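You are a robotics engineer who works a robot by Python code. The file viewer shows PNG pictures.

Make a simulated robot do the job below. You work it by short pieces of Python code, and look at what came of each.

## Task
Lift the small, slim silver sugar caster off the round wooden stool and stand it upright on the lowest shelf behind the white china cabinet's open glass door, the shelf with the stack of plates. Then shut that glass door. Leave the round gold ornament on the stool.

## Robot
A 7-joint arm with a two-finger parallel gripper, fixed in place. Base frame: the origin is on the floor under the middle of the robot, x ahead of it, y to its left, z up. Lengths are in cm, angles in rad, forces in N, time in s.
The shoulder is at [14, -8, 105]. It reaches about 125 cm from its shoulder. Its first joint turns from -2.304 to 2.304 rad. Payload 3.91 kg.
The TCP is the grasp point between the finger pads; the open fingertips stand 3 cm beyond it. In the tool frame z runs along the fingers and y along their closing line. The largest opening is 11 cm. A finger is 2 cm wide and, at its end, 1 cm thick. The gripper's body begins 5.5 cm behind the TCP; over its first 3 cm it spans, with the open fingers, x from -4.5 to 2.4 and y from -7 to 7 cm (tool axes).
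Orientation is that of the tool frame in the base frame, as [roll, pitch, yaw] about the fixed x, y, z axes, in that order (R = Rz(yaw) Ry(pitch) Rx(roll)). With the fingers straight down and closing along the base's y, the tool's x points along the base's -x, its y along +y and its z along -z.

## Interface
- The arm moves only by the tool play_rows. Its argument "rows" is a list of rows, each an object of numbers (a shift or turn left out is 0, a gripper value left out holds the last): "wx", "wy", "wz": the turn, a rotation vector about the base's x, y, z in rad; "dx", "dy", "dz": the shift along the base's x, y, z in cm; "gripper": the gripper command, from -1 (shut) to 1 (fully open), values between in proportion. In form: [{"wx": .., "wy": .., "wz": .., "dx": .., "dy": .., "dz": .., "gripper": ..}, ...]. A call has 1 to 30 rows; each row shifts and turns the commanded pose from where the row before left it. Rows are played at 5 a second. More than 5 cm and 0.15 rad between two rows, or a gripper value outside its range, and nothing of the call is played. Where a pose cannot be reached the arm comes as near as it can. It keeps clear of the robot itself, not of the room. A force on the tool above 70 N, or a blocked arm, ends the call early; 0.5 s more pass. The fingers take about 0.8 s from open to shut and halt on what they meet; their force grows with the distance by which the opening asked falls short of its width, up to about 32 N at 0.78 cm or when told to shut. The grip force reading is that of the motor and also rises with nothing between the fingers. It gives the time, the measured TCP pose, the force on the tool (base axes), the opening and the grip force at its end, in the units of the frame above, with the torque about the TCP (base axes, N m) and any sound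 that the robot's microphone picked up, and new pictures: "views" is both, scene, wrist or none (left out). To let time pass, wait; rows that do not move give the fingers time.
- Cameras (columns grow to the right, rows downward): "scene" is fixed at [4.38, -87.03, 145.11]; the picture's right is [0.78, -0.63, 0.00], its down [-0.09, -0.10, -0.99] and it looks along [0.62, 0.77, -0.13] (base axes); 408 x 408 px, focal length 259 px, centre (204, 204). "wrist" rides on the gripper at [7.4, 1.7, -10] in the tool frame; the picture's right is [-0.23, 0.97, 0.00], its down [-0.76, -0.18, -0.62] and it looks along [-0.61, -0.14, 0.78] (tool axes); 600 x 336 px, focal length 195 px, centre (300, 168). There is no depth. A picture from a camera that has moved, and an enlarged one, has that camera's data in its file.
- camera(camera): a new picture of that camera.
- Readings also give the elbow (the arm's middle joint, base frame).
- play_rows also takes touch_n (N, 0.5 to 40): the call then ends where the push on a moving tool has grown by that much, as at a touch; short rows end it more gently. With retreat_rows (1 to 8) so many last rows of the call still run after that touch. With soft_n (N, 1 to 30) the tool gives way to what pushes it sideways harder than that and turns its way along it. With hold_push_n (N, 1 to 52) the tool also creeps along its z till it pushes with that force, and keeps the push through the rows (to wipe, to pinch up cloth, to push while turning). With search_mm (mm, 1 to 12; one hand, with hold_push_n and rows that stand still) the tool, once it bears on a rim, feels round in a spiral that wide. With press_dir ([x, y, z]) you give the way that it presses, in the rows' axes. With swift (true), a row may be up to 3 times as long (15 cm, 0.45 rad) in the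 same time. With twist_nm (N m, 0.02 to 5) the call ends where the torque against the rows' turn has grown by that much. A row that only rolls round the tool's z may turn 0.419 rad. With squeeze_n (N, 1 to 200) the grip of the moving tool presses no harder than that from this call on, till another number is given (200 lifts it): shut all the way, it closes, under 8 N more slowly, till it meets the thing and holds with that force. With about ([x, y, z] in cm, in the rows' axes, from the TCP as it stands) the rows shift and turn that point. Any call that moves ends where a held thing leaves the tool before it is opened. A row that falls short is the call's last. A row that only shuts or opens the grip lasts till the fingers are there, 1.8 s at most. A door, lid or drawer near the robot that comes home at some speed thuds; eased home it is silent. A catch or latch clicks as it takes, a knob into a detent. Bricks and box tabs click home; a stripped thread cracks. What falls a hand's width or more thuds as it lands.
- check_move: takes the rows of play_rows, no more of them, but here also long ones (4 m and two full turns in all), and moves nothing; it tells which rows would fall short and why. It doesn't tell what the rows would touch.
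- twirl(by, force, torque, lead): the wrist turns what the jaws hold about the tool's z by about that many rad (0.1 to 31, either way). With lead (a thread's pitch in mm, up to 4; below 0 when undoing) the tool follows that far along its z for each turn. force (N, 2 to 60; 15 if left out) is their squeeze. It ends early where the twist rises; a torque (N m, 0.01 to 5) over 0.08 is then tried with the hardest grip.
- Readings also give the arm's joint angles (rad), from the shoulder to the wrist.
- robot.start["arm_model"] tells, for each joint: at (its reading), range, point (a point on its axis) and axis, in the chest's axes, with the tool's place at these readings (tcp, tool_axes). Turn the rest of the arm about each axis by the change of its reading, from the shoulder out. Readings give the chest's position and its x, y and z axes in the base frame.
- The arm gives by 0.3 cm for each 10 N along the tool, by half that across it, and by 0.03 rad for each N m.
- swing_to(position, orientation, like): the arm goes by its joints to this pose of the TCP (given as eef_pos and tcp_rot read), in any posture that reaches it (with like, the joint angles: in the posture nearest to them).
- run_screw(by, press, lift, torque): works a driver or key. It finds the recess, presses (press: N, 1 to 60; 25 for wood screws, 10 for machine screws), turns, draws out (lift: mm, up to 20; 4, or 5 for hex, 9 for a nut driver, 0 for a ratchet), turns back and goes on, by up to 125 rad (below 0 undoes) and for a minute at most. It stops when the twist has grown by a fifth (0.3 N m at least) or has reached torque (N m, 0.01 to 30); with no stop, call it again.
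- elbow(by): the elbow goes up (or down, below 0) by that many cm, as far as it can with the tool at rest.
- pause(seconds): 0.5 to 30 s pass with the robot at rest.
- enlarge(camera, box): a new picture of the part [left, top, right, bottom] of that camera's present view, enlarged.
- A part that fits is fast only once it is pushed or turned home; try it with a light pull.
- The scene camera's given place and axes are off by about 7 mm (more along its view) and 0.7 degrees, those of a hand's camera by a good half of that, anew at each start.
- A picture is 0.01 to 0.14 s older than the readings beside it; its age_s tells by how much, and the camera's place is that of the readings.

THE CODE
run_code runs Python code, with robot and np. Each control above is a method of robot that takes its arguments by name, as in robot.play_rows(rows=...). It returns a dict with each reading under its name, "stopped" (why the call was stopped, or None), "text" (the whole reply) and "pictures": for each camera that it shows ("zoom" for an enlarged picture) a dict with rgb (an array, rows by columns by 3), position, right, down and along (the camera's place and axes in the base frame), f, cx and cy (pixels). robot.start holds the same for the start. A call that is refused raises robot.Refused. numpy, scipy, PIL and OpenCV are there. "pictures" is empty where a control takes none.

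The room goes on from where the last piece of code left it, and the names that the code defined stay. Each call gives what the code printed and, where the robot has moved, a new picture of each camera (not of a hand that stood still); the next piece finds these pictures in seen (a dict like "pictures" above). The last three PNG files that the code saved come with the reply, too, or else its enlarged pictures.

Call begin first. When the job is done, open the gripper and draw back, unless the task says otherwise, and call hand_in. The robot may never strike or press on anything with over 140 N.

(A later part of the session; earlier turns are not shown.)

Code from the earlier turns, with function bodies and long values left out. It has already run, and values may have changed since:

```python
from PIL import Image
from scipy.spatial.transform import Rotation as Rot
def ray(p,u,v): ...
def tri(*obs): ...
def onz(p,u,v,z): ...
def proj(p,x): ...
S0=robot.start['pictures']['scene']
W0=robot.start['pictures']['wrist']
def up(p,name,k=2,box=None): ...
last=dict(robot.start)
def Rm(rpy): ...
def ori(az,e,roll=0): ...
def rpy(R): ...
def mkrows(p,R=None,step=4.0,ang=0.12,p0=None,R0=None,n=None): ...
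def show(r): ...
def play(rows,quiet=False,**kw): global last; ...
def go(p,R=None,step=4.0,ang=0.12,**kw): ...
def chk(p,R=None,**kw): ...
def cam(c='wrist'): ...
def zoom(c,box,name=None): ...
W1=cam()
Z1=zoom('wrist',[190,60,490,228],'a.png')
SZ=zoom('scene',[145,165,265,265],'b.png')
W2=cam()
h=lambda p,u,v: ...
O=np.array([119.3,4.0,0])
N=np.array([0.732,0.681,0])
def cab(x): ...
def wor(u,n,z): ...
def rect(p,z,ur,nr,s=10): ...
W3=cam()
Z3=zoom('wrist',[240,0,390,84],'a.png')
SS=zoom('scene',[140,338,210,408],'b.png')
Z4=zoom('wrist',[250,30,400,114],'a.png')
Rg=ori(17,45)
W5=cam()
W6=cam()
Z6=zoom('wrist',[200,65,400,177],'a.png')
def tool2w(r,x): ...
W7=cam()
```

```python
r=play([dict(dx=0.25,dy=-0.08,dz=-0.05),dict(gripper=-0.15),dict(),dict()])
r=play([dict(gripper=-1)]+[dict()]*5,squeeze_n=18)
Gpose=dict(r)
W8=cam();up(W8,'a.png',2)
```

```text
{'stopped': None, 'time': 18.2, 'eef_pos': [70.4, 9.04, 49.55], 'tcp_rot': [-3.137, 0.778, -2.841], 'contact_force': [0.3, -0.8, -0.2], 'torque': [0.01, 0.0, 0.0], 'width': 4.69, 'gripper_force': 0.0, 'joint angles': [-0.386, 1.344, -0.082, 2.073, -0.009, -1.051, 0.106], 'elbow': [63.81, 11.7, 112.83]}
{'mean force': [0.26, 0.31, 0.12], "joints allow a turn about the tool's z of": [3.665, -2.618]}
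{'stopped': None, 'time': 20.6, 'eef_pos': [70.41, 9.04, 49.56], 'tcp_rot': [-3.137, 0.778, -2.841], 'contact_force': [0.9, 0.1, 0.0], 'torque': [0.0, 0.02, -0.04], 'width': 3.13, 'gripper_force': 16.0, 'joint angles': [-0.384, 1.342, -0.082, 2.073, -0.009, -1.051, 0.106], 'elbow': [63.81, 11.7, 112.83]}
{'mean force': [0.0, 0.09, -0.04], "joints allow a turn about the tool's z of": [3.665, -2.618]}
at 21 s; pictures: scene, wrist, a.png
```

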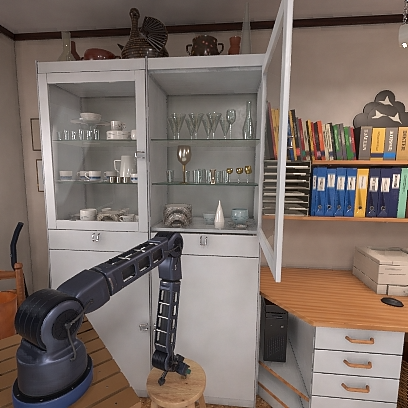

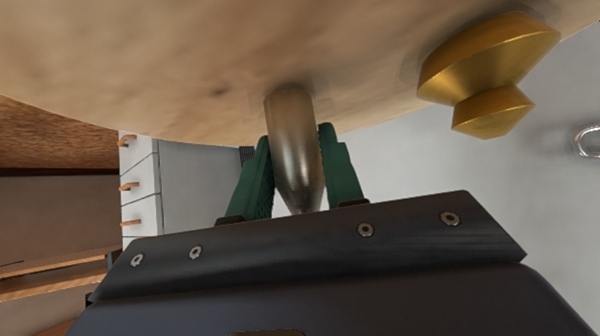

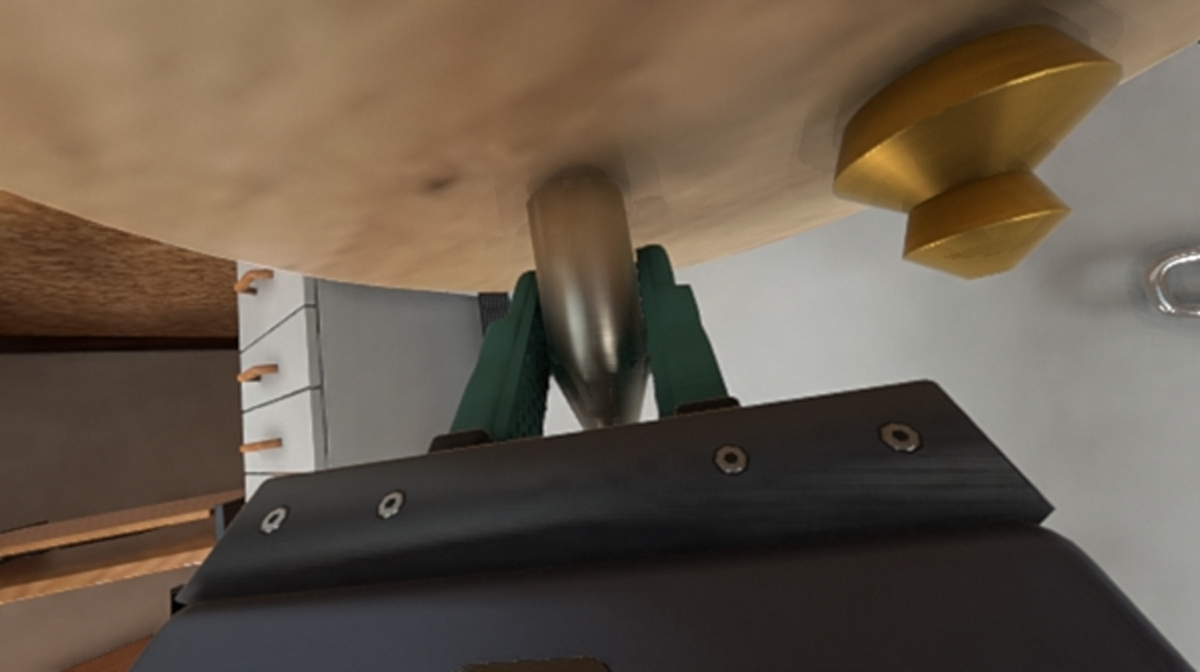

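```python
RG=Rm(Gpose['tcp_rot'])
r=play([dict(dz=0.5),dict(dz=1),dict(dz=1.5),dict(dz=2),dict(dz=2),dict(dz=2),dict(dz=2),dict(dz=1.5),dict(dz=1)])
r=robot.pause(seconds=1.5);last=r;show(r)
W9=cam();up(W9,'a.png',2)
zoom('scene',[140,320,220,400],'b.png')
```

```text
{'stopped': None, 'time': 23.0, 'eef_pos': [70.52, 9.06, 62.95], 'tcp_rot': [-3.137, 0.778, -2.841], 'contact_force': [0.1, 0.2, -0.1], 'torque': [0.01, 0.0, -0.03], 'width': 3.13, 'gripper_force': 16.0, 'joint angles': [-0.393, 1.072, -0.098, 2.262, -0.031, -0.967, 0.108], 'elbow': [59.94, 10.48, 126.86]}
{"joints allow a turn about the tool's z of": [4.538, -3.491]}
{'stopped': None, 'time': 24.5, 'eef_pos': [70.52, 9.06, 62.95], 'tcp_rot': [-3.137, 0.778, -2.841], 'contact_force': [1.1, -0.3, 0.1], 'torque': [-0.01, 0.01, 0.02], 'width': 3.13, 'gripper_force': 16.1, 'joint angles': [-0.393, 1.073, -0.098, 2.262, -0.031, -0.967, 0.108], 'elbow': [60.31, 10.54, 126.71]}
{'mean force': [0.03, -0.02, -0.59]}
at 24 s; pictures: scene, wrist, a.png, b.png
```

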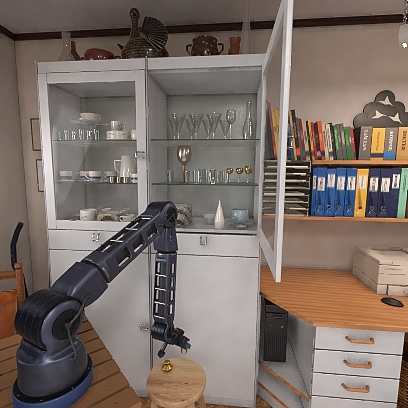

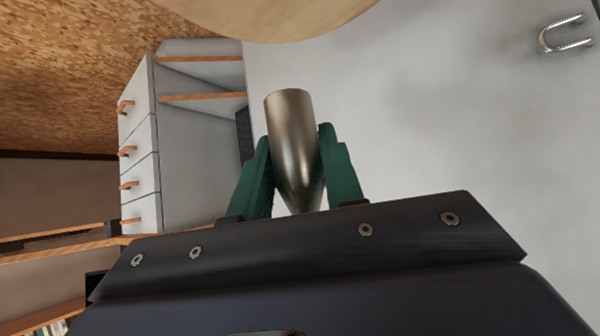

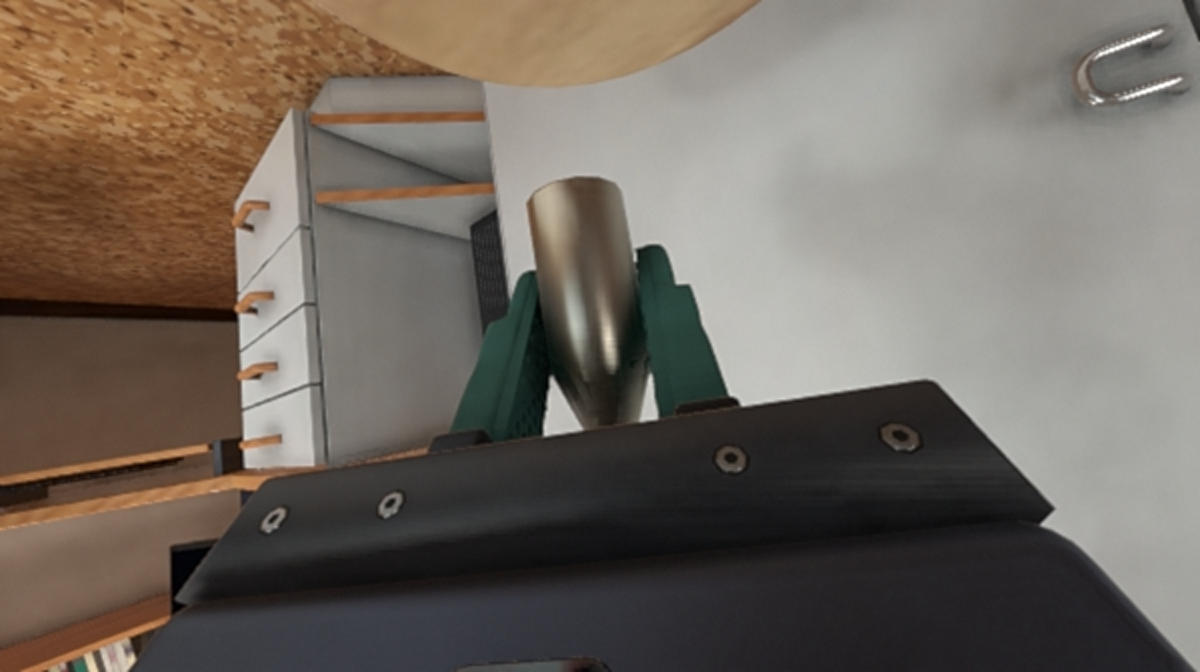

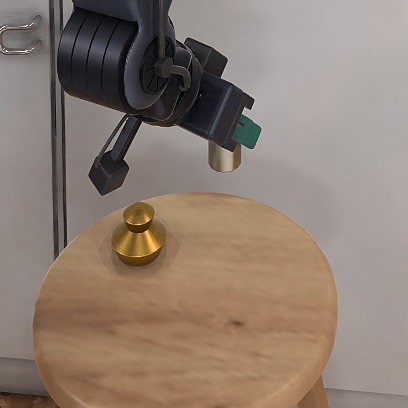

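```python
def RZ(deg): return Rot.from_euler('z',np.radians(deg)).as_matrix()
chk([77,11,123],RG,step=2.5)
r=go([77,11,93],RG,step=2.5)
r=go([77,11,123],RG,step=2.5)
W10=cam();up(W10,'a.png',2)
```

```text
every row is in reach
{'stopped': None, 'time': 27.5, 'eef_pos': [77.05, 10.91, 93.19], 'tcp_rot': [-3.137, 0.778, -2.841], 'contact_force': [0.9, -0.2, -1.4], 'torque': [0.0, 0.0, 0.0], 'width': 3.13, 'gripper_force': 15.8, 'joint angles': [-0.38, 0.456, -0.103, 2.286, -0.105, -0.379, 0.119], 'elbow': [40.16, 2.14, 151.6]}
{"joints allow a turn about the tool's z of": [5.236, -5.061]}
{'stopped': None, 'time': 30.5, 'eef_pos': [76.96, 11.1, 122.74], 'tcp_rot': [-3.137, 0.778, -2.841], 'contact_force': [0.1, 0.4, -1.4], 'torque': [0.02, -0.01, 0.0], 'width': 3.13, 'gripper_force': 16.5, 'joint angles': [-0.105, 0.033, 0.192, 2.077, -0.019, 0.253, 0.01], 'elbow': [20.08, -6.38, 159.15]}
{"joints allow a turn about the tool's z of": [2.967, -3.142]}
at 31 s; pictures: scene, wrist, a.png
```

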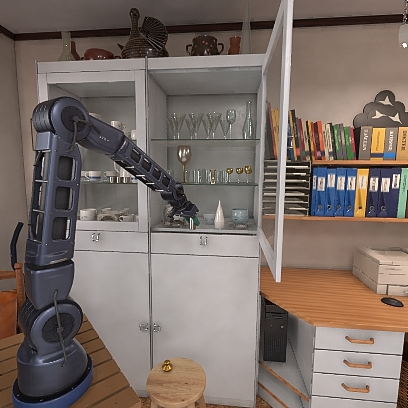

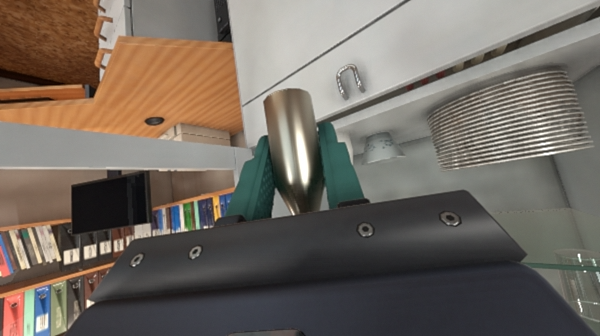

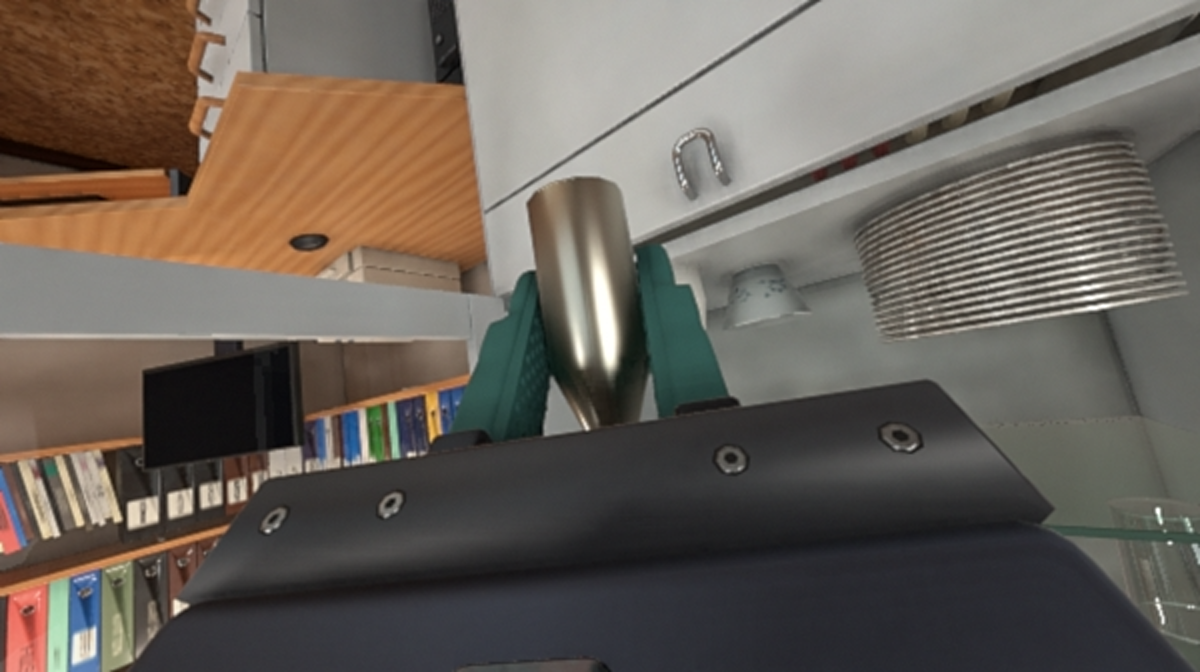

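```python
RP=RZ(24)@RG
print(wor(35,-10,122),wor(35,11,115.5))
chk(wor(35,11,116),RP)
r=go(wor(35,-10,122),RP,step=2,ang=0.06)
W11=cam();up(W11,'a.png',2)
SZ2=zoom('scene',[145,150,265,270],'b.png')
```

```text
[ 88.145  22.81  122.   ] [103.517  37.111 115.5  ]
every row is in reach
{'stopped': None, 'time': 32.9, 'eef_pos': [88.13, 22.75, 121.89], 'tcp_rot': [-3.138, 0.779, -2.426], 'contact_force': [-0.6, -1.1, -0.1], 'torque': [-0.02, 0.02, -0.02], 'width': 3.13, 'gripper_force': 15.6, 'joint angles': [0.052, 0.332, 0.469, 1.749, 0.311, 0.375, -0.625], 'elbow': [35.24, -7.08, 154.94]}
{"joints allow a turn about the tool's z of": [4.189, -3.491]}
at 33 s; pictures: scene, wrist, a.png, b.png
```

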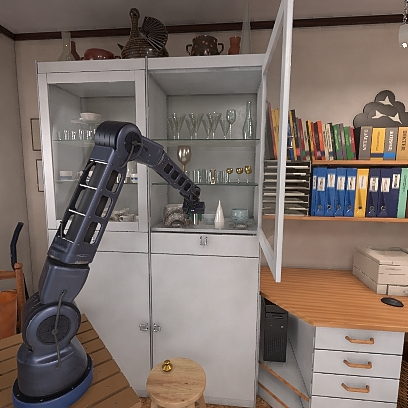

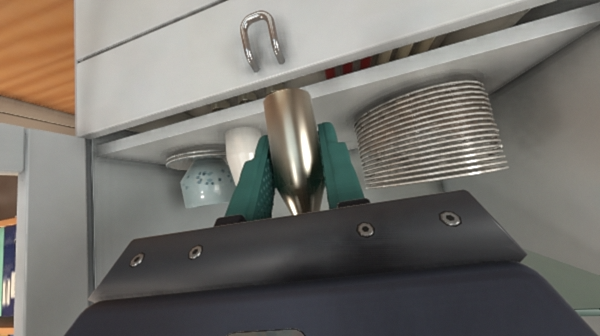

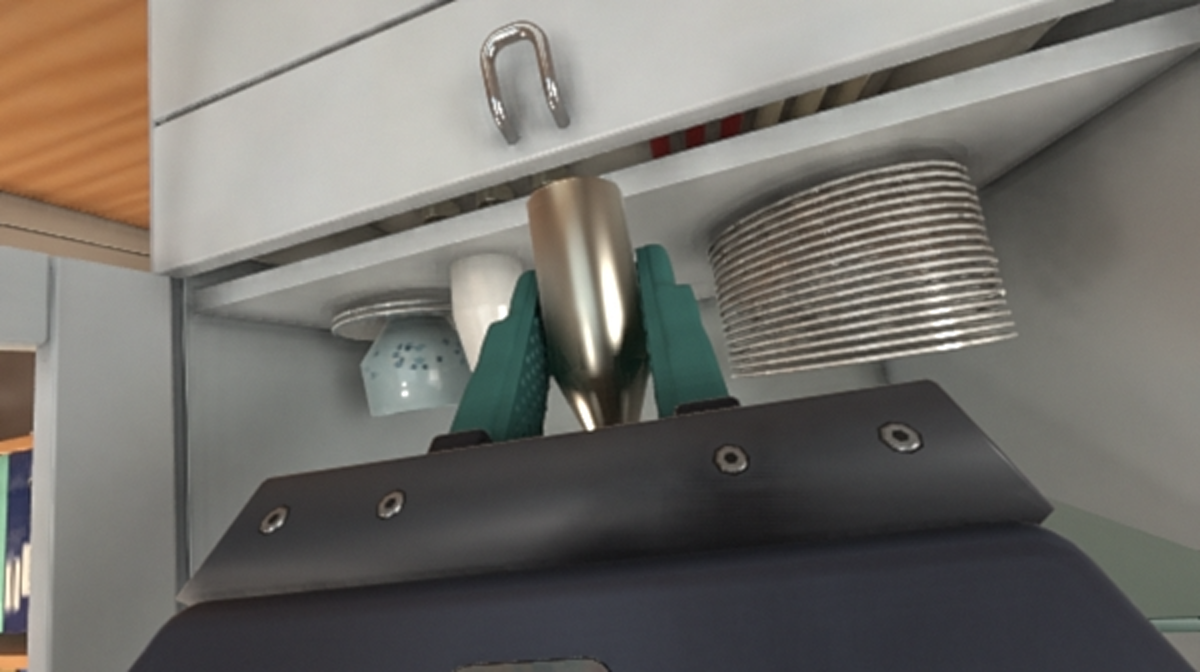

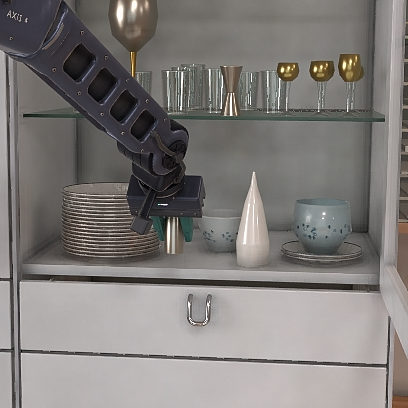

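```python
from scipy.optimize import least_squares
def is_scene(p): return np.linalg.norm(np.array(p['position'])-S0['position'])<0.1
def corr(p,c):
    q=dict(p);M=np.column_stack([p['right'],p['down'],p['along']])
    k=c[:6] if is_scene(p) else c[6:12]
    q['position']=np.array(p['position'])+M@k[:3]
    M=M@Rot.from_rotvec(k[3:]).as_matrix()
    q['right'],q['down'],q['along']=M.T
    return q
def pj(p,x):
    x=np.array(x,float)-p['position'];a=x@p['along']
    return np.array([p['cx']+p['f']*(x@p['right'])/a,p['cy']+p['f']*(x@p['down'])/a])
PTS={'dTR':[h(W1,403,277),h(W2,233,304),h(W11,153,272),(SZ,388,277)],
'dBR':[h(W1,409,207),h(W2,248,214),h(W11,155,124),h(W10,485,212),(SZ,386,349),h(W0,666,356)],
'dTL':[h(W1,924,168),h(W2,843,128),(SZ,20,264)],
'dBL':[h(W1,885,89),h(W2,797,14),(SZ,21,334),h(W3,1081,186)],
'shL':[h(W1,925,199),h(W2,845,172),(SZ,22,247)],
'shR':[h(W2,258,333),h(W11,189,310),(SZ,380,258)],
'ha':[h(W1,622,221),h(W2,463,224),h(W10,693,196),h(W11,513,140),(SZ,209,279),h(W0,856,240)],
'hb':[h(W1,649,215),h(W2,494,215),h(W10,726,182),h(W11,563,124),(SZ,191,278),h(W0,884,215)],
'ctop':[(Z3,205,173),(Z4,213,247),h(W5,572,98),h(W6,616,334),(SS,255,144)],
'gtop':[(Z3,319,101),(Z4,378,177),(SS,159,129)],
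'knot':[(Z3,162,148),(Z4,154,209),h(W6,501,175),h(W7,437,189),(SS,270,265)],
'vase':[h(W1,601,410),(SZ,253,155)],
'glassL':[h(W1,1036,438),(SZ,23,98)]}
def BA(PTS):
    names=list(PTS);x0=np.concatenate([np.zeros(12)]+[tri(*PTS[n])[0] for n in names])
    def res(x):
        c=x[:12];o=list(c/np.array([.6,.6,1,.012,.012,.012,.35,.35,.35,.007,.007,.007]))
        for i,n in enumerate(names):
            for p,u,v in PTS[n]:
                o+=list((pj(corr(p,c),x[12+3*i:15+3*i])-[u,v])/p['f']/(0.002 if is_scene(p) else 0.004))
        return np.array(o)
    s=least_squares(res,x0,loss='soft_l1')
    print('rms',np.sqrt(np.mean(res(s.x)**2)),'cal',s.x[:12].round(3))
    return s.x[:12],{n:s.x[12+3*i:15+3*i] for i,n in enumerate(names)}
CAL,P=BA(PTS)
for n in P: print(n,P[n].round(1),cab(P[n]))
def ctri(*obs): return tri(*[(corr(p,CAL),u,v) for p,u,v in obs])
def nz(p,u,v):
    o,d=ray(corr(p,CAL),u,v);return np.array([(o-O)@N,o[2]]),np.array([d@N,d[2]])
for ob in (h(W10,1130,534),h(W11,1190,625),h(W1,1020,440),(SZ2,200,115)):
    o,d=nz(*ob);print([(n,round(o[1]+d[1]*(n-o[0])/d[0],1)) for n in (0,2,4,6)])
```

```text
rms 0.6892663405201304 cal [ 0.027 -0.159 -0.412  0.014 -0.    -0.006  0.168 -0.325  0.394 -0.002
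 -0.001  0.006]
dTR [118.6   4.1 109.5] [  0.6  -0.5 109.5]
dBR [119.1   4.2  97. ] [ 0.3 -0.1 97. ]
dTL [ 74.5  49.3 109.6] [ 63.7  -2.  109.6]
dBL [74.3 48.9 97.3] [63.5 -2.3 97.3]
shL [ 75.8  50.6 112.3] [ 6.370e+01 -1.000e-01  1.123e+02]
shR [118.8   5.9 112.6] [  1.8   1.  112.6]
ha [ 97.6  25.2 108.2] [ 30.3  -1.4 108.2]
hb [ 95.4  27.6 108.2] [ 33.5  -1.4 108.2]
ctop [70.4  9.4 52.4] [ 37.2 -32.1  52.4]
gtop [66.6 18.8 49.9] [ 46.7 -28.5  49.9]
knot [69.3  5.3 44.7] [ 35.1 -35.7  44.7]
vase [108.   25.9 129. ] [ 23.7   6.6 129. ]
glassL [ 77.1  51.9 138.5] [ 63.7   1.7 138.5]
[(0, np.float64(137.5)), (2, np.float64(138.2)), (4, np.float64(138.9)), (6, np.float64(139.7))]
[(0, np.float64(137.3)), (2, np.float64(138.6)), (4, np.float64(139.8)), (6, np.float64(141.1))]
[(0, np.float64(138.5)), (2, np.float64(138.5)), (4, np.float64(138.5)), (6, np.float64(138.5))]
[(0, np.float64(138.9)), (2, np.float64(138.8)), (4, np.float64(138.7)), (6, np.float64(138.6))]
at 33 s; pictures: none, as the robot has not moved
```

```python
O=np.array([118.8,4.15,0]);U=np.array([-0.703,0.711,0]);N=np.array([0.711,0.703,0])
for n in P: print(n,cab(P[n]).tolist())
print(cab(last['eef_pos']))
Image.fromarray(np.vstack([rect(corr(p,CAL),112.4,(-3,70),(-3,30)) for p in (Z1,W2,W11)])).save('a.png')
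```

```text
dTR [0.1, -0.2, 109.5]
dBR [-0.2, 0.2, 97.0]
dTL [63.3, 0.2, 109.6]
dBL [63.1, -0.2, 97.3]
shL [63.2, 2.1, 112.3]
shR [1.3, 1.3, 112.6]
ha [29.9, -0.2, 108.2]
hb [33.1, -0.2, 108.2]
ctop [37.7, -30.7, 52.4]
gtop [47.1, -26.8, 49.9]
knot [35.7, -34.4, 44.7]
vase [23.0, 7.6, 129.0]
glassL [63.2, 3.9, 138.5]
[ 34.8  -8.7 121.9]
at 33 s; pictures: a.png
```

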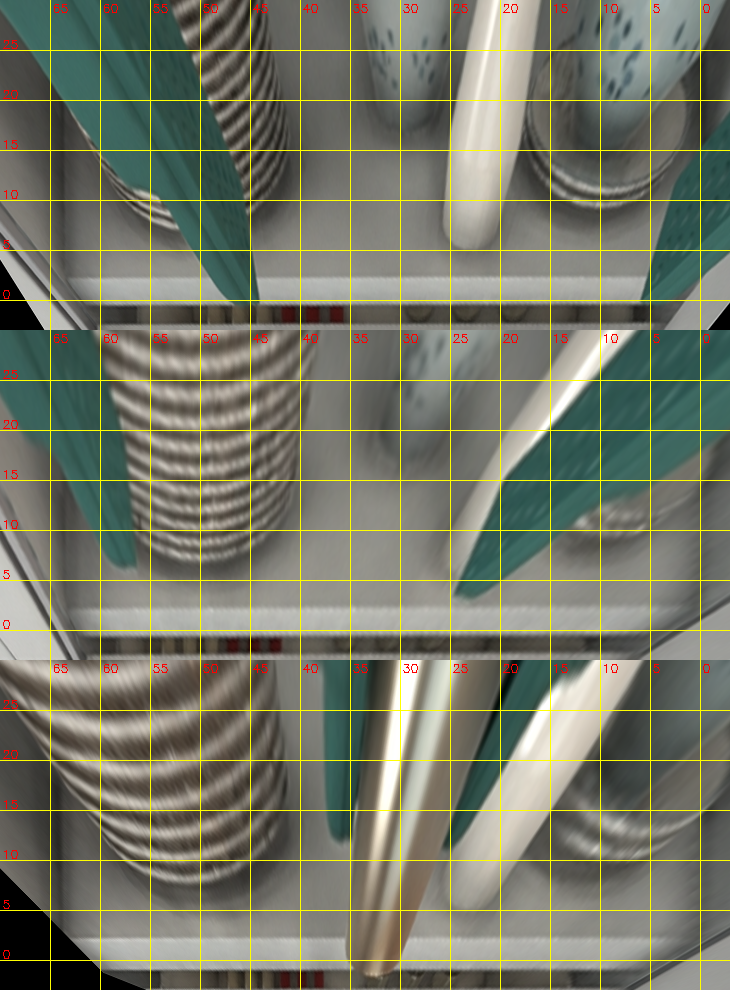

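```python
RP=RZ(26)@RG
r=go(wor(34.5,-4,119.6),RP,step=1.5,touch_n=5)
r=go(wor(34.4,3,119.4),RP,step=1.0,touch_n=5)
W12=cam();up(W12,'a.png',2)
zoom('scene',[155,160,255,260],'b.png')
print(cab(last['eef_pos']))
```

```text
{'stopped': None, 'time': 35.6, 'eef_pos': [91.69, 25.82, 119.63], 'tcp_rot': [-3.141, 0.776, -2.385], 'contact_force': [-0.3, 0.7, -1.0], 'torque': [0.01, -0.02, 0.02], 'width': 3.13, 'gripper_force': 16.2, 'joint angles': [-0.002, 0.429, 0.452, 1.655, 0.269, 0.38, -0.621], 'elbow': [40.18, -6.13, 152.54]}
{"joints allow a turn about the tool's z of": [4.189, -3.491]}
{'stopped': None, 'time': 38.9, 'eef_pos': [96.59, 30.82, 119.37], 'tcp_rot': [-3.131, 0.783, -2.385], 'contact_force': [-0.3, 0.1, -1.0], 'torque': [-0.03, 0.03, -0.01], 'width': 3.13, 'gripper_force': 16.4, 'joint angles': [-0.138, 0.531, 0.356, 1.484, 0.192, 0.419, -0.52], 'elbow': [44.34, -2.17, 149.53]}
{"joints allow a turn about the tool's z of": [4.189, -3.316]}
[ 34.6   3.  119.4]
at 39 s; pictures: scene, wrist, a.png, b.png
```

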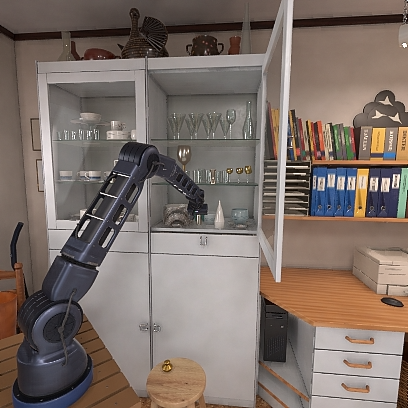

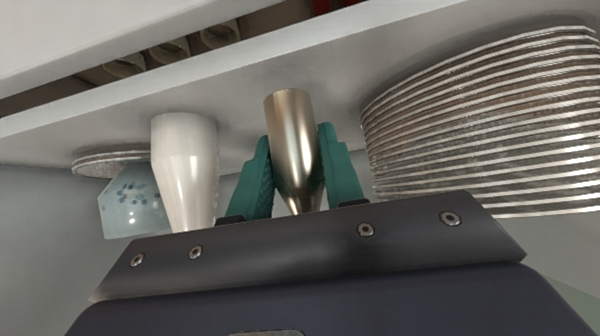

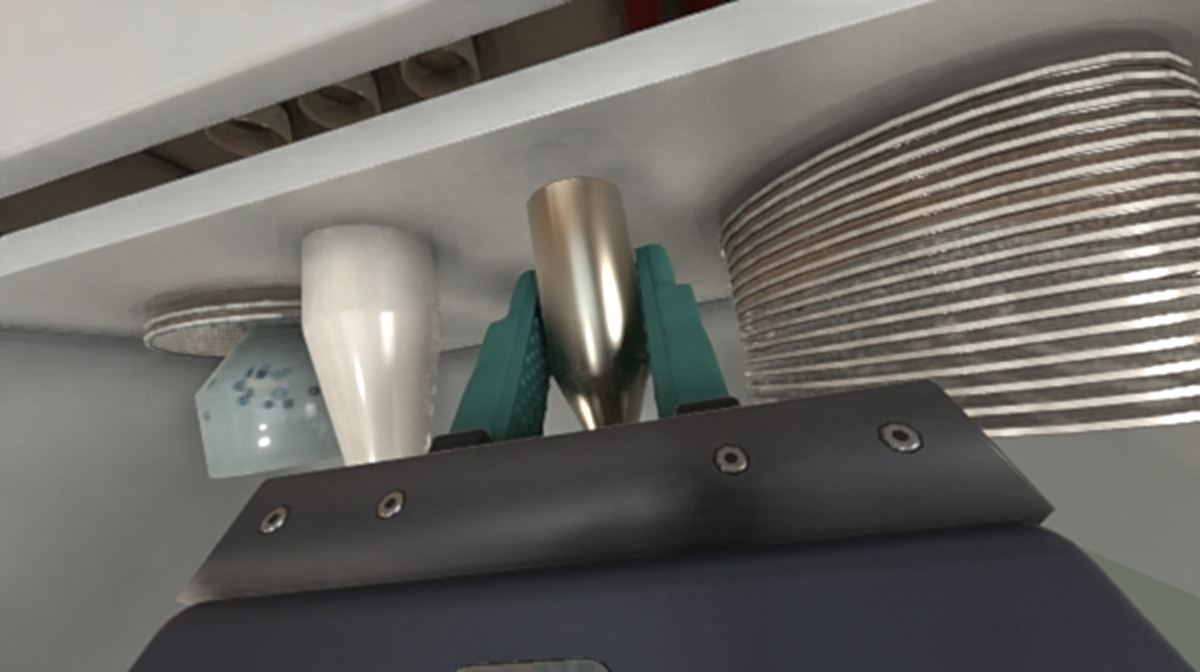

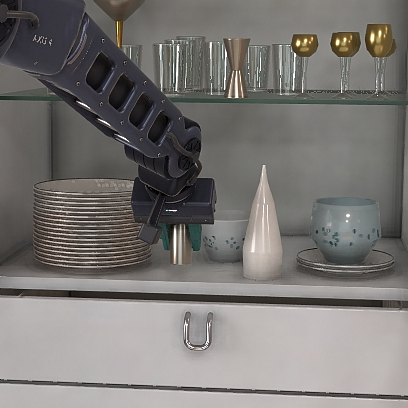

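```python
r=go(wor(34.5,8.8,118.6),RP,step=0.8,touch_n=4)
print(cab(last['eef_pos']))
if not r['stopped']:
    r=play([dict(dz=-0.12)]*20,touch_n=2.0)
    print(r['text'])
    r=robot.pause(seconds=1);last=r;show(r)
W13=cam();up(W13,'a.png',2)
zoom('scene',[170,185,235,250],'b.png')
print(cab(last['eef_pos']))
```

```text
{'stopped': None, 'time': 41.8, 'eef_pos': [100.97, 34.86, 118.59], 'tcp_rot': [-3.131, 0.783, -2.385], 'contact_force': [-0.1, 1.4, -0.3], 'torque': [-0.03, -0.03, 0.02], 'width': 3.13, 'gripper_force': 16.4, 'joint angles': [-0.223, 0.634, 0.3, 1.318, 0.148, 0.469, -0.463], 'elbow': [48.24, 0.72, 145.95]}
{"joints allow a turn about the tool's z of": [4.014, -3.316]}
[ 34.4   8.9 118.6]
{'stopped': "stopped in row 17: the force on the tool changed by as much as was asked; the commanded pose now lies on the row's line, as far along as the tool got", 'time': 45.8, 'eef_pos': [100.96, 34.85, 117.09], 'tcp_rot': [-3.131, 0.774, -2.383], 'contact_force': [-0.2, -0.4, -0.2], 'torque': [-0.03, 0.02, 0.0], 'width': 3.13, 'gripper_force': 16.5, 'joint angles': [-0.225, 0.644, 0.298, 1.33, 0.145, 0.452, -0.464], 'elbow': [48.58, 1.12, 146.15]}
{"joints allow a turn about the tool's z of": [4.014, -3.316], 'stopped in row 17': "the force on the tool changed by as much as was asked; the commanded pose now lies on the row's line, as far along as the tool got"}
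time: 45.8
eef_pos: [100.96, 34.85, 117.09]
tcp_rot: [-3.131, 0.774, -2.383]
contact_force: [-0.2, -0.4, -0.2]
torque: [-0.03, 0.02, 0.0]
width: 3.13
gripper_force: 16.5
joint angles: [-0.225, 0.644, 0.298, 1.33, 0.145, 0.452, -0.464]
elbow: [48.58, 1.12, 146.15]
joints allow a turn about the tool's z of: [4.014, -3.316]
chest position: [13.99, -0.11, 105.34]
chest axes: [[1.0, 0.0, -0.0001], [0.0, 1.0, 0.0], [0.0001, 0.0, 1.0]]
stopped in row 17: the force on the tool changed by as much as was asked; the commanded pose now lies on the row's line, as far along as the tool got
{'stopped': None, 'time': 46.8, 'eef_pos': [100.96, 34.84, 117.11], 'tcp_rot': [-3.131, 0.774, -2.383], 'contact_force': [1.3, 0.2, 0.1], 'torque': [-0.02, -0.01, 0.0], 'width': 3.13, 'gripper_force': 15.9, 'joint angles': [-0.225, 0.644, 0.298, 1.33, 0.145, 0.452, -0.464], 'elbow': [48.58, 1.12, 146.15]}
{'mean force': [0.11, -0.27, -0.37]}
[ 34.4   8.9 117.1]
at 47 s; pictures: scene, wrist, a.png, b.png
```

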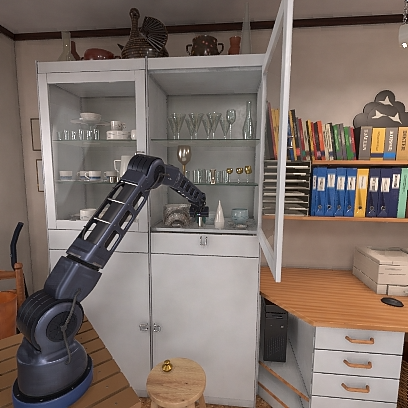

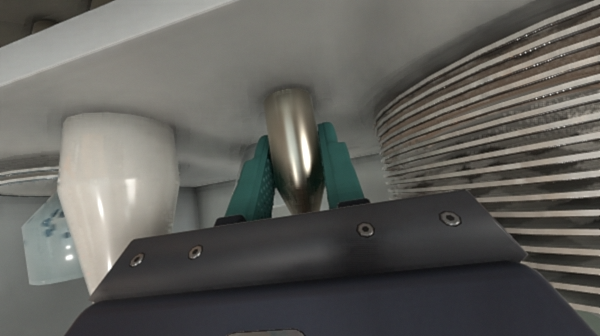

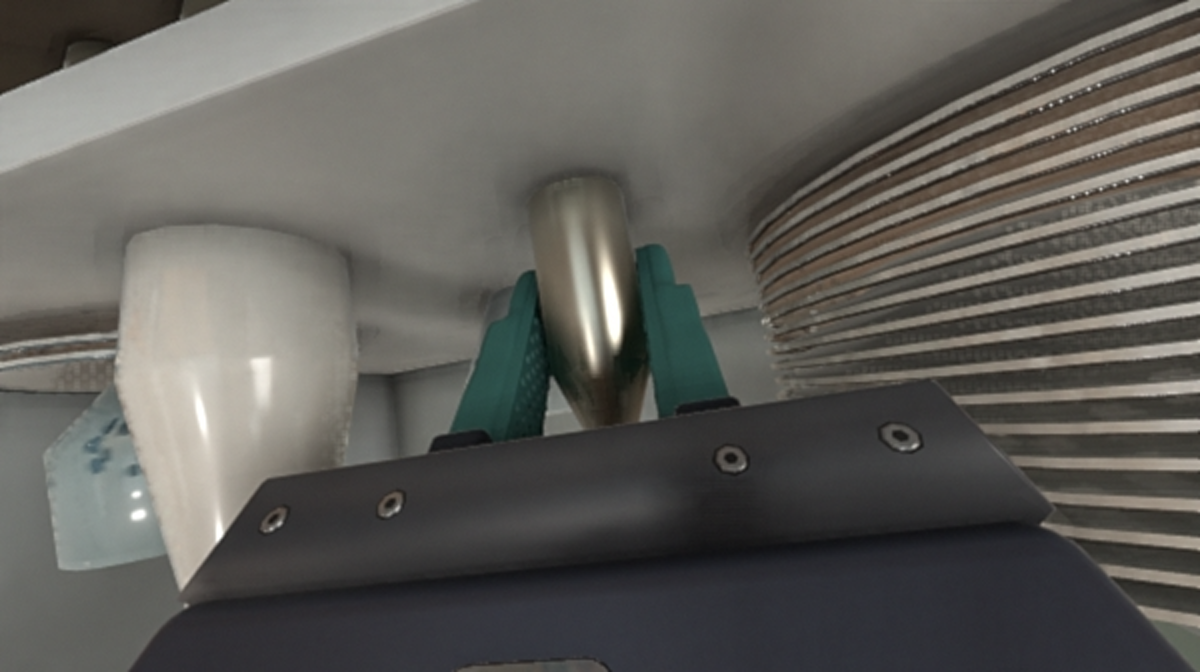

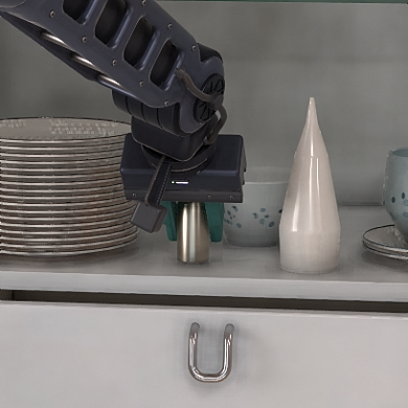

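```python
r=play([dict(dz=-0.07),dict(),dict(),dict(),dict()])
r=play([dict(gripper=-0.38),dict(gripper=-0.3),dict(gripper=-0.2),dict(gripper=-0.1),dict(gripper=0.05),dict(),dict(),dict()])
W14=cam();up(W14,'a.png',2)
```

```text
{'stopped': None, 'time': 47.8, 'eef_pos': [100.96, 34.84, 117.11], 'tcp_rot': [-3.131, 0.774, -2.383], 'contact_force': [0.8, 0.6, -0.1], 'torque': [0.03, 0.0, -0.01], 'width': 3.13, 'gripper_force': 16.5, 'joint angles': [-0.225, 0.644, 0.298, 1.33, 0.145, 0.452, -0.464], 'elbow': [48.58, 1.12, 146.15]}
{'mean force': [-0.18, -0.02, -0.83], "joints allow a turn about the tool's z of": [4.014, -3.316]}
{'stopped': None, 'time': 50.2, 'eef_pos': [100.9, 34.8, 117.05], 'tcp_rot': [-3.133, 0.775, -2.384], 'contact_force': [-1.0, -0.5, 0.2], 'torque': [0.01, -0.01, -0.02], 'width': 5.81, 'gripper_force': 0.1, 'joint angles': [-0.225, 0.644, 0.298, 1.333, 0.145, 0.45, -0.464], 'elbow': [48.58, 1.12, 146.15]}
{'mean force': [-0.11, -0.04, 0.1], "joints allow a turn about the tool's z of": [4.014, -3.316]}
at 50 s; pictures: scene, wrist, a.png
```

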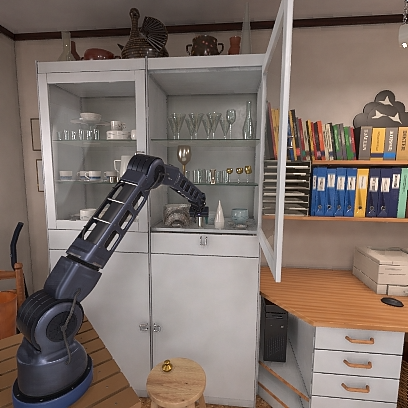

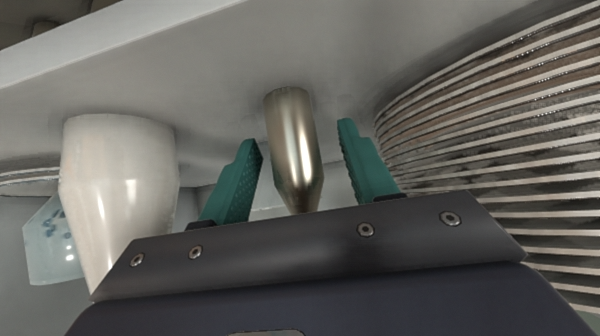

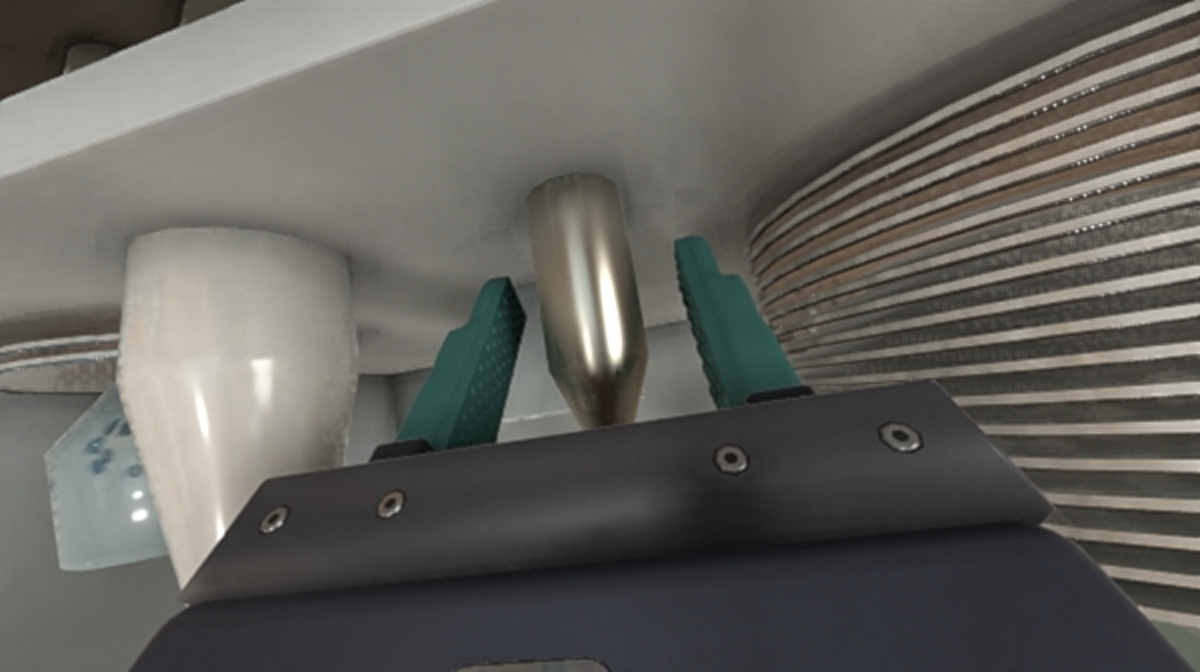

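```python
p=np.array(last['eef_pos']);bk=-np.array([np.cos(np.radians(43.4)),np.sin(np.radians(43.4)),0])
r=go(p+bk*7+[0,0,2],step=0.8,touch_n=5)
r=go(p+bk*27+[0,0,7],step=2.5)
W15=cam();up(W15,'a.png',2)
zoom('scene',[155,165,255,265],'b.png')
DZ=zoom('scene',[220,130,340,300],'c.png')
```

```text
{'stopped': None, 'time': 53.6, 'eef_pos': [95.78, 30.03, 119.23], 'tcp_rot': [-3.13, 0.777, -2.384], 'contact_force': [-0.5, -0.3, -0.7], 'torque': [-0.03, 0.0, 0.0], 'width': 5.81, 'gripper_force': 0.0, 'joint angles': [-0.122, 0.518, 0.368, 1.513, 0.19, 0.41, -0.524], 'elbow': [44.1, -2.56, 149.63]}
{"joints allow a turn about the tool's z of": [4.189, -3.316]}
{'stopped': None, 'time': 56.0, 'eef_pos': [81.29, 16.18, 124.14], 'tcp_rot': [-3.131, 0.778, -2.383], 'contact_force': [0.1, 0.3, -0.3], 'torque': [0.05, 0.03, -0.02], 'width': 5.81, 'gripper_force': 0.1, 'joint angles': [0.339, 0.182, 0.66, 1.911, 0.531, 0.431, -0.894], 'elbow': [27.38, -9.73, 157.96]}
{"joints allow a turn about the tool's z of": [4.014, -3.491]}
at 56 s; pictures: scene, wrist, a.png, b.png, c.png
```

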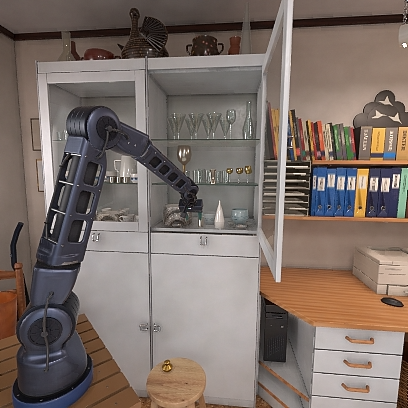

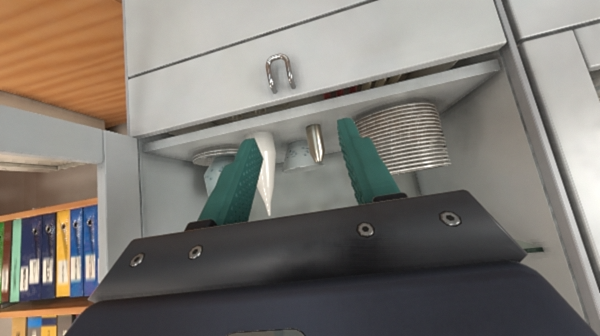

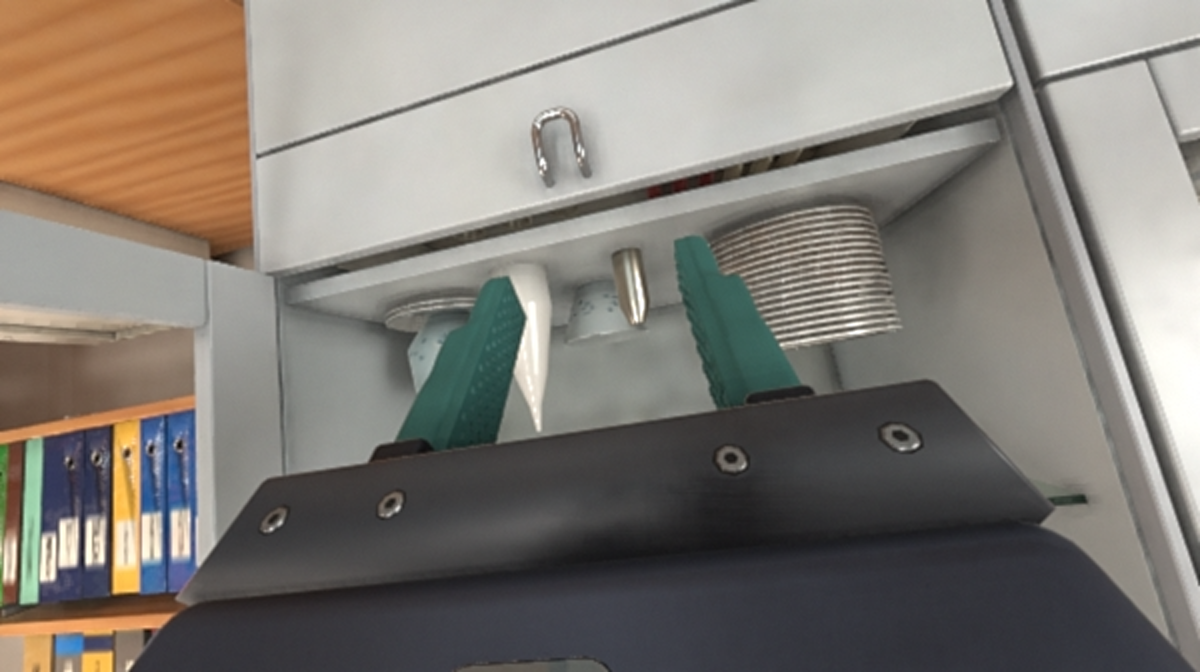

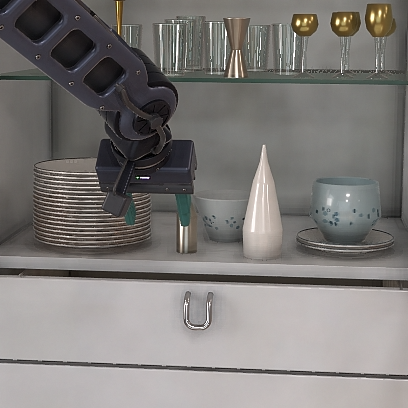

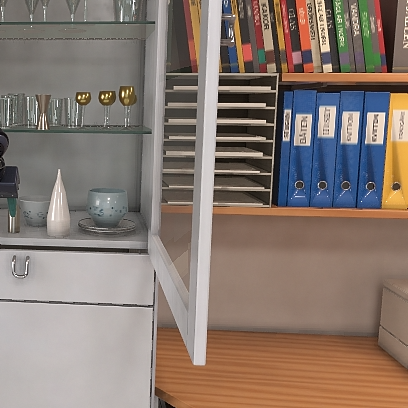

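```python
for ob in ((DZ,194,364),(DZ,206,364),h(W0,102,157)):
    x=onz(corr(ob[0],CAL),ob[1],ob[2],109.8);print(x,cab(x))
x=ctri((DZ,194,364),h(W0,102,157));print(x,cab(x[0]))
chk([66,-12,126],ori(-25,50))
r=go([66,-12,126],ori(-25,50),step=3,ang=0.08)
W16=cam();up(W16,'a.png',2)
```

```text
[ 73.94 -39.13 109.8 ] [  0.8 -62.3 109.8]
[ 75.24 -40.15 109.8 ] [ -0.9 -62.1 109.8]
[ 73.16 -39.99 109.8 ] [  0.7 -63.5 109.8]
(array([ 73.19, -39.61, 110.15]), [0.04, 0.04]) [  1.  -63.2 110.2]
every row is in reach
{'stopped': None, 'time': 59.7, 'eef_pos': [66.11, -11.86, 125.8], 'tcp_rot': [3.135, 0.7, 2.701], 'contact_force': [0.3, 0.6, 0.7], 'torque': [0.03, 0.01, -0.02], 'width': 5.81, 'gripper_force': 0.0, 'joint angles': [0.771, -0.281, 0.674, 2.231, -0.138, 0.476, 0.483], 'elbow': [7.67, 2.01, 157.91]}
{"joints allow a turn about the tool's z of": [3.665, -4.014]}
at 60 s; pictures: scene, wrist, a.png
```

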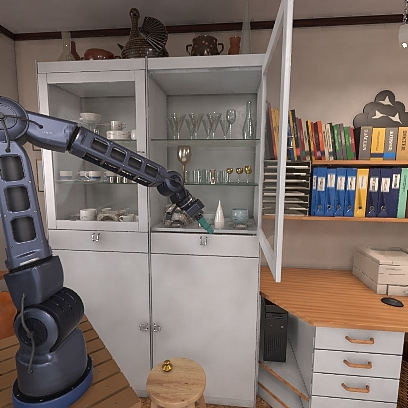

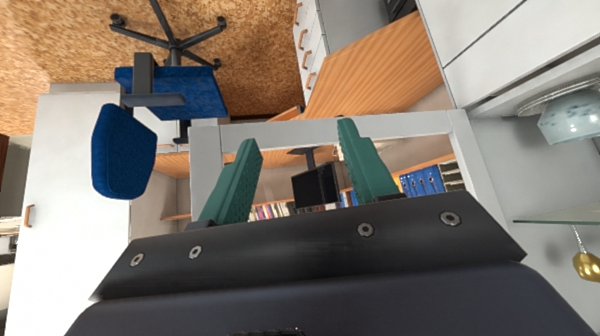

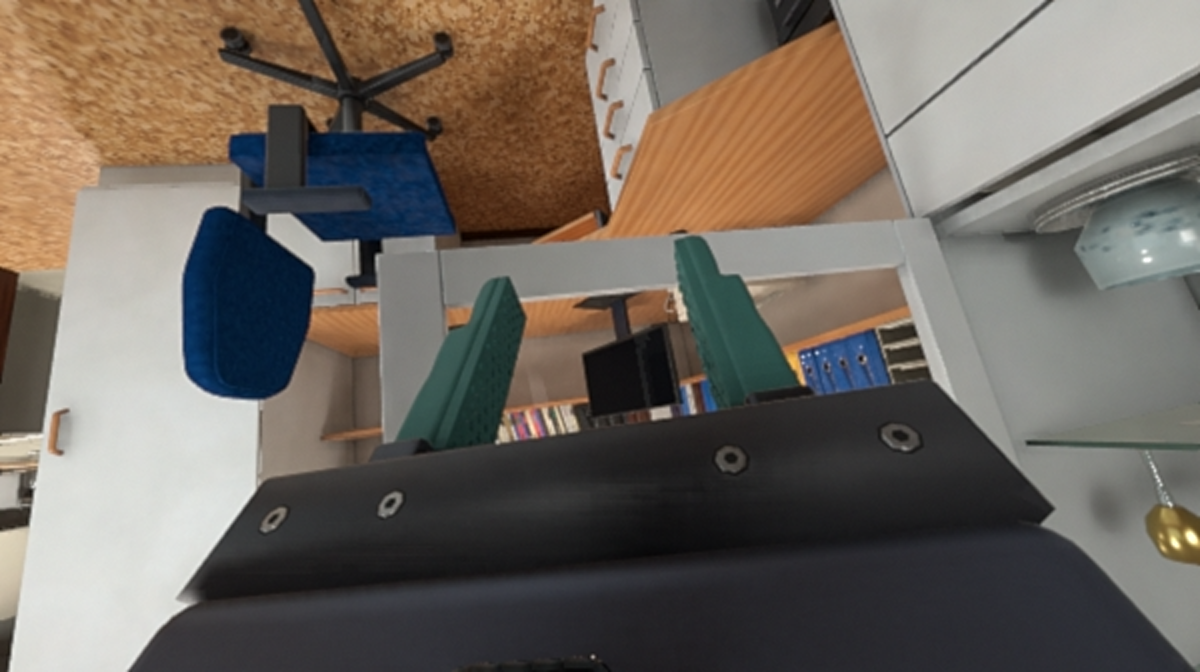

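```python
x=ctri((DZ,194,364),h(W0,102,157),h(W16,381,254));print(x,cab(x[0]))
x=onz(corr(W16,CAL),437/2,250/2,110);print(cab(x))
x=onz(corr(W16,CAL),928/2,218/2,110);print(cab(x))
pA=wor(14,-72,130);RA=ori(0,30)
pB=wor(-6,-76,130);RB=ori(48,15)
print(pA,pB)
rows=mkrows(pA,RA,step=4,ang=.12)+mkrows(pB,RB,step=4,ang=.12,p0=pA,R0=RA)
print(len(rows),robot.check_move(rows=rows)['text'])
rows=mkrows(pA,RA,step=2.5,ang=.08);rows[0]['gripper']=-1
r=play(rows)
W17=cam();up(W17,'a.png',2)
```

```text
(array([ 73.38, -39.46, 110.16]), [0.09, 0.21, 0.22]) [  0.9 -63.  110.2]
[  0.6 -57.8 110. ]
[  0.5   1.5 110. ]
[ 57.766 -36.512 130.   ] [ 68.982 -53.544 130.   ]
15 every row is in reach
{'stopped': None, 'time': 62.4, 'eef_pos': [57.7, -36.65, 129.94], 'tcp_rot': [3.132, 1.043, 3.137], 'contact_force': [-0.4, -0.7, -0.2], 'torque': [0.01, 0.0, -0.01], 'width': 0.0, 'gripper_force': 0.1, 'joint angles': [-0.469, -0.518, -0.96, 2.271, 0.429, 0.295, -0.983], 'elbow': [-6.39, -22.48, 153.35]}
{"joints allow a turn about the tool's z of": [4.712, -3.491]}
at 62 s; pictures: scene, wrist, a.png
```

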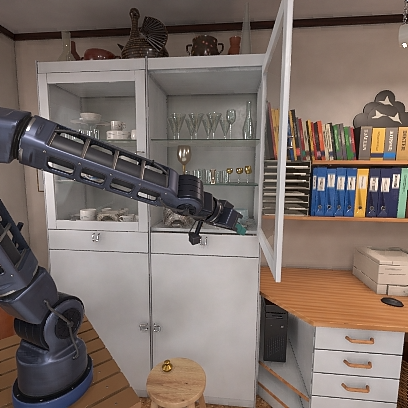

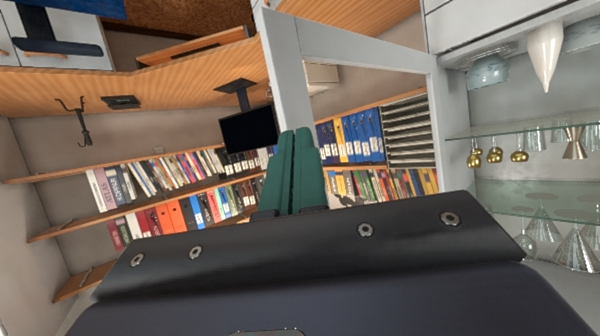

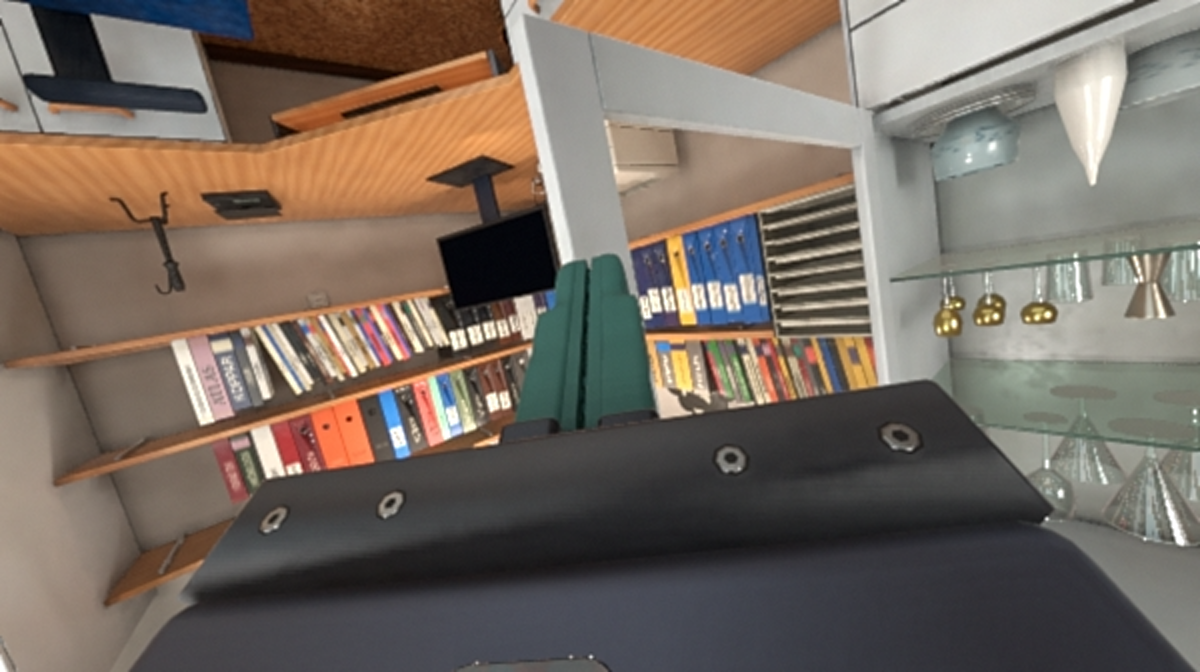

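```python
r=go(pB,RB,step=2,ang=0.06)
W18=cam();up(W18,'a.png',2)
print(cab(last['eef_pos']))
```

```text
{'stopped': None, 'time': 66.0, 'eef_pos': [68.97, -53.53, 130.04], 'tcp_rot': [-3.113, 1.308, -2.284], 'contact_force': [-0.3, 0.3, 0.2], 'torque': [0.0, -0.01, 0.01], 'width': 0.0, 'gripper_force': 0.0, 'joint angles': [-1.335, -1.033, -1.555, 1.599, 0.234, 1.054, -1.426], 'elbow': [7.68, -54.13, 132.63]}
{"joints allow a turn about the tool's z of": [4.887, -2.094]}
[ -6. -76. 130.]
at 66 s; pictures: scene, wrist, a.png
```

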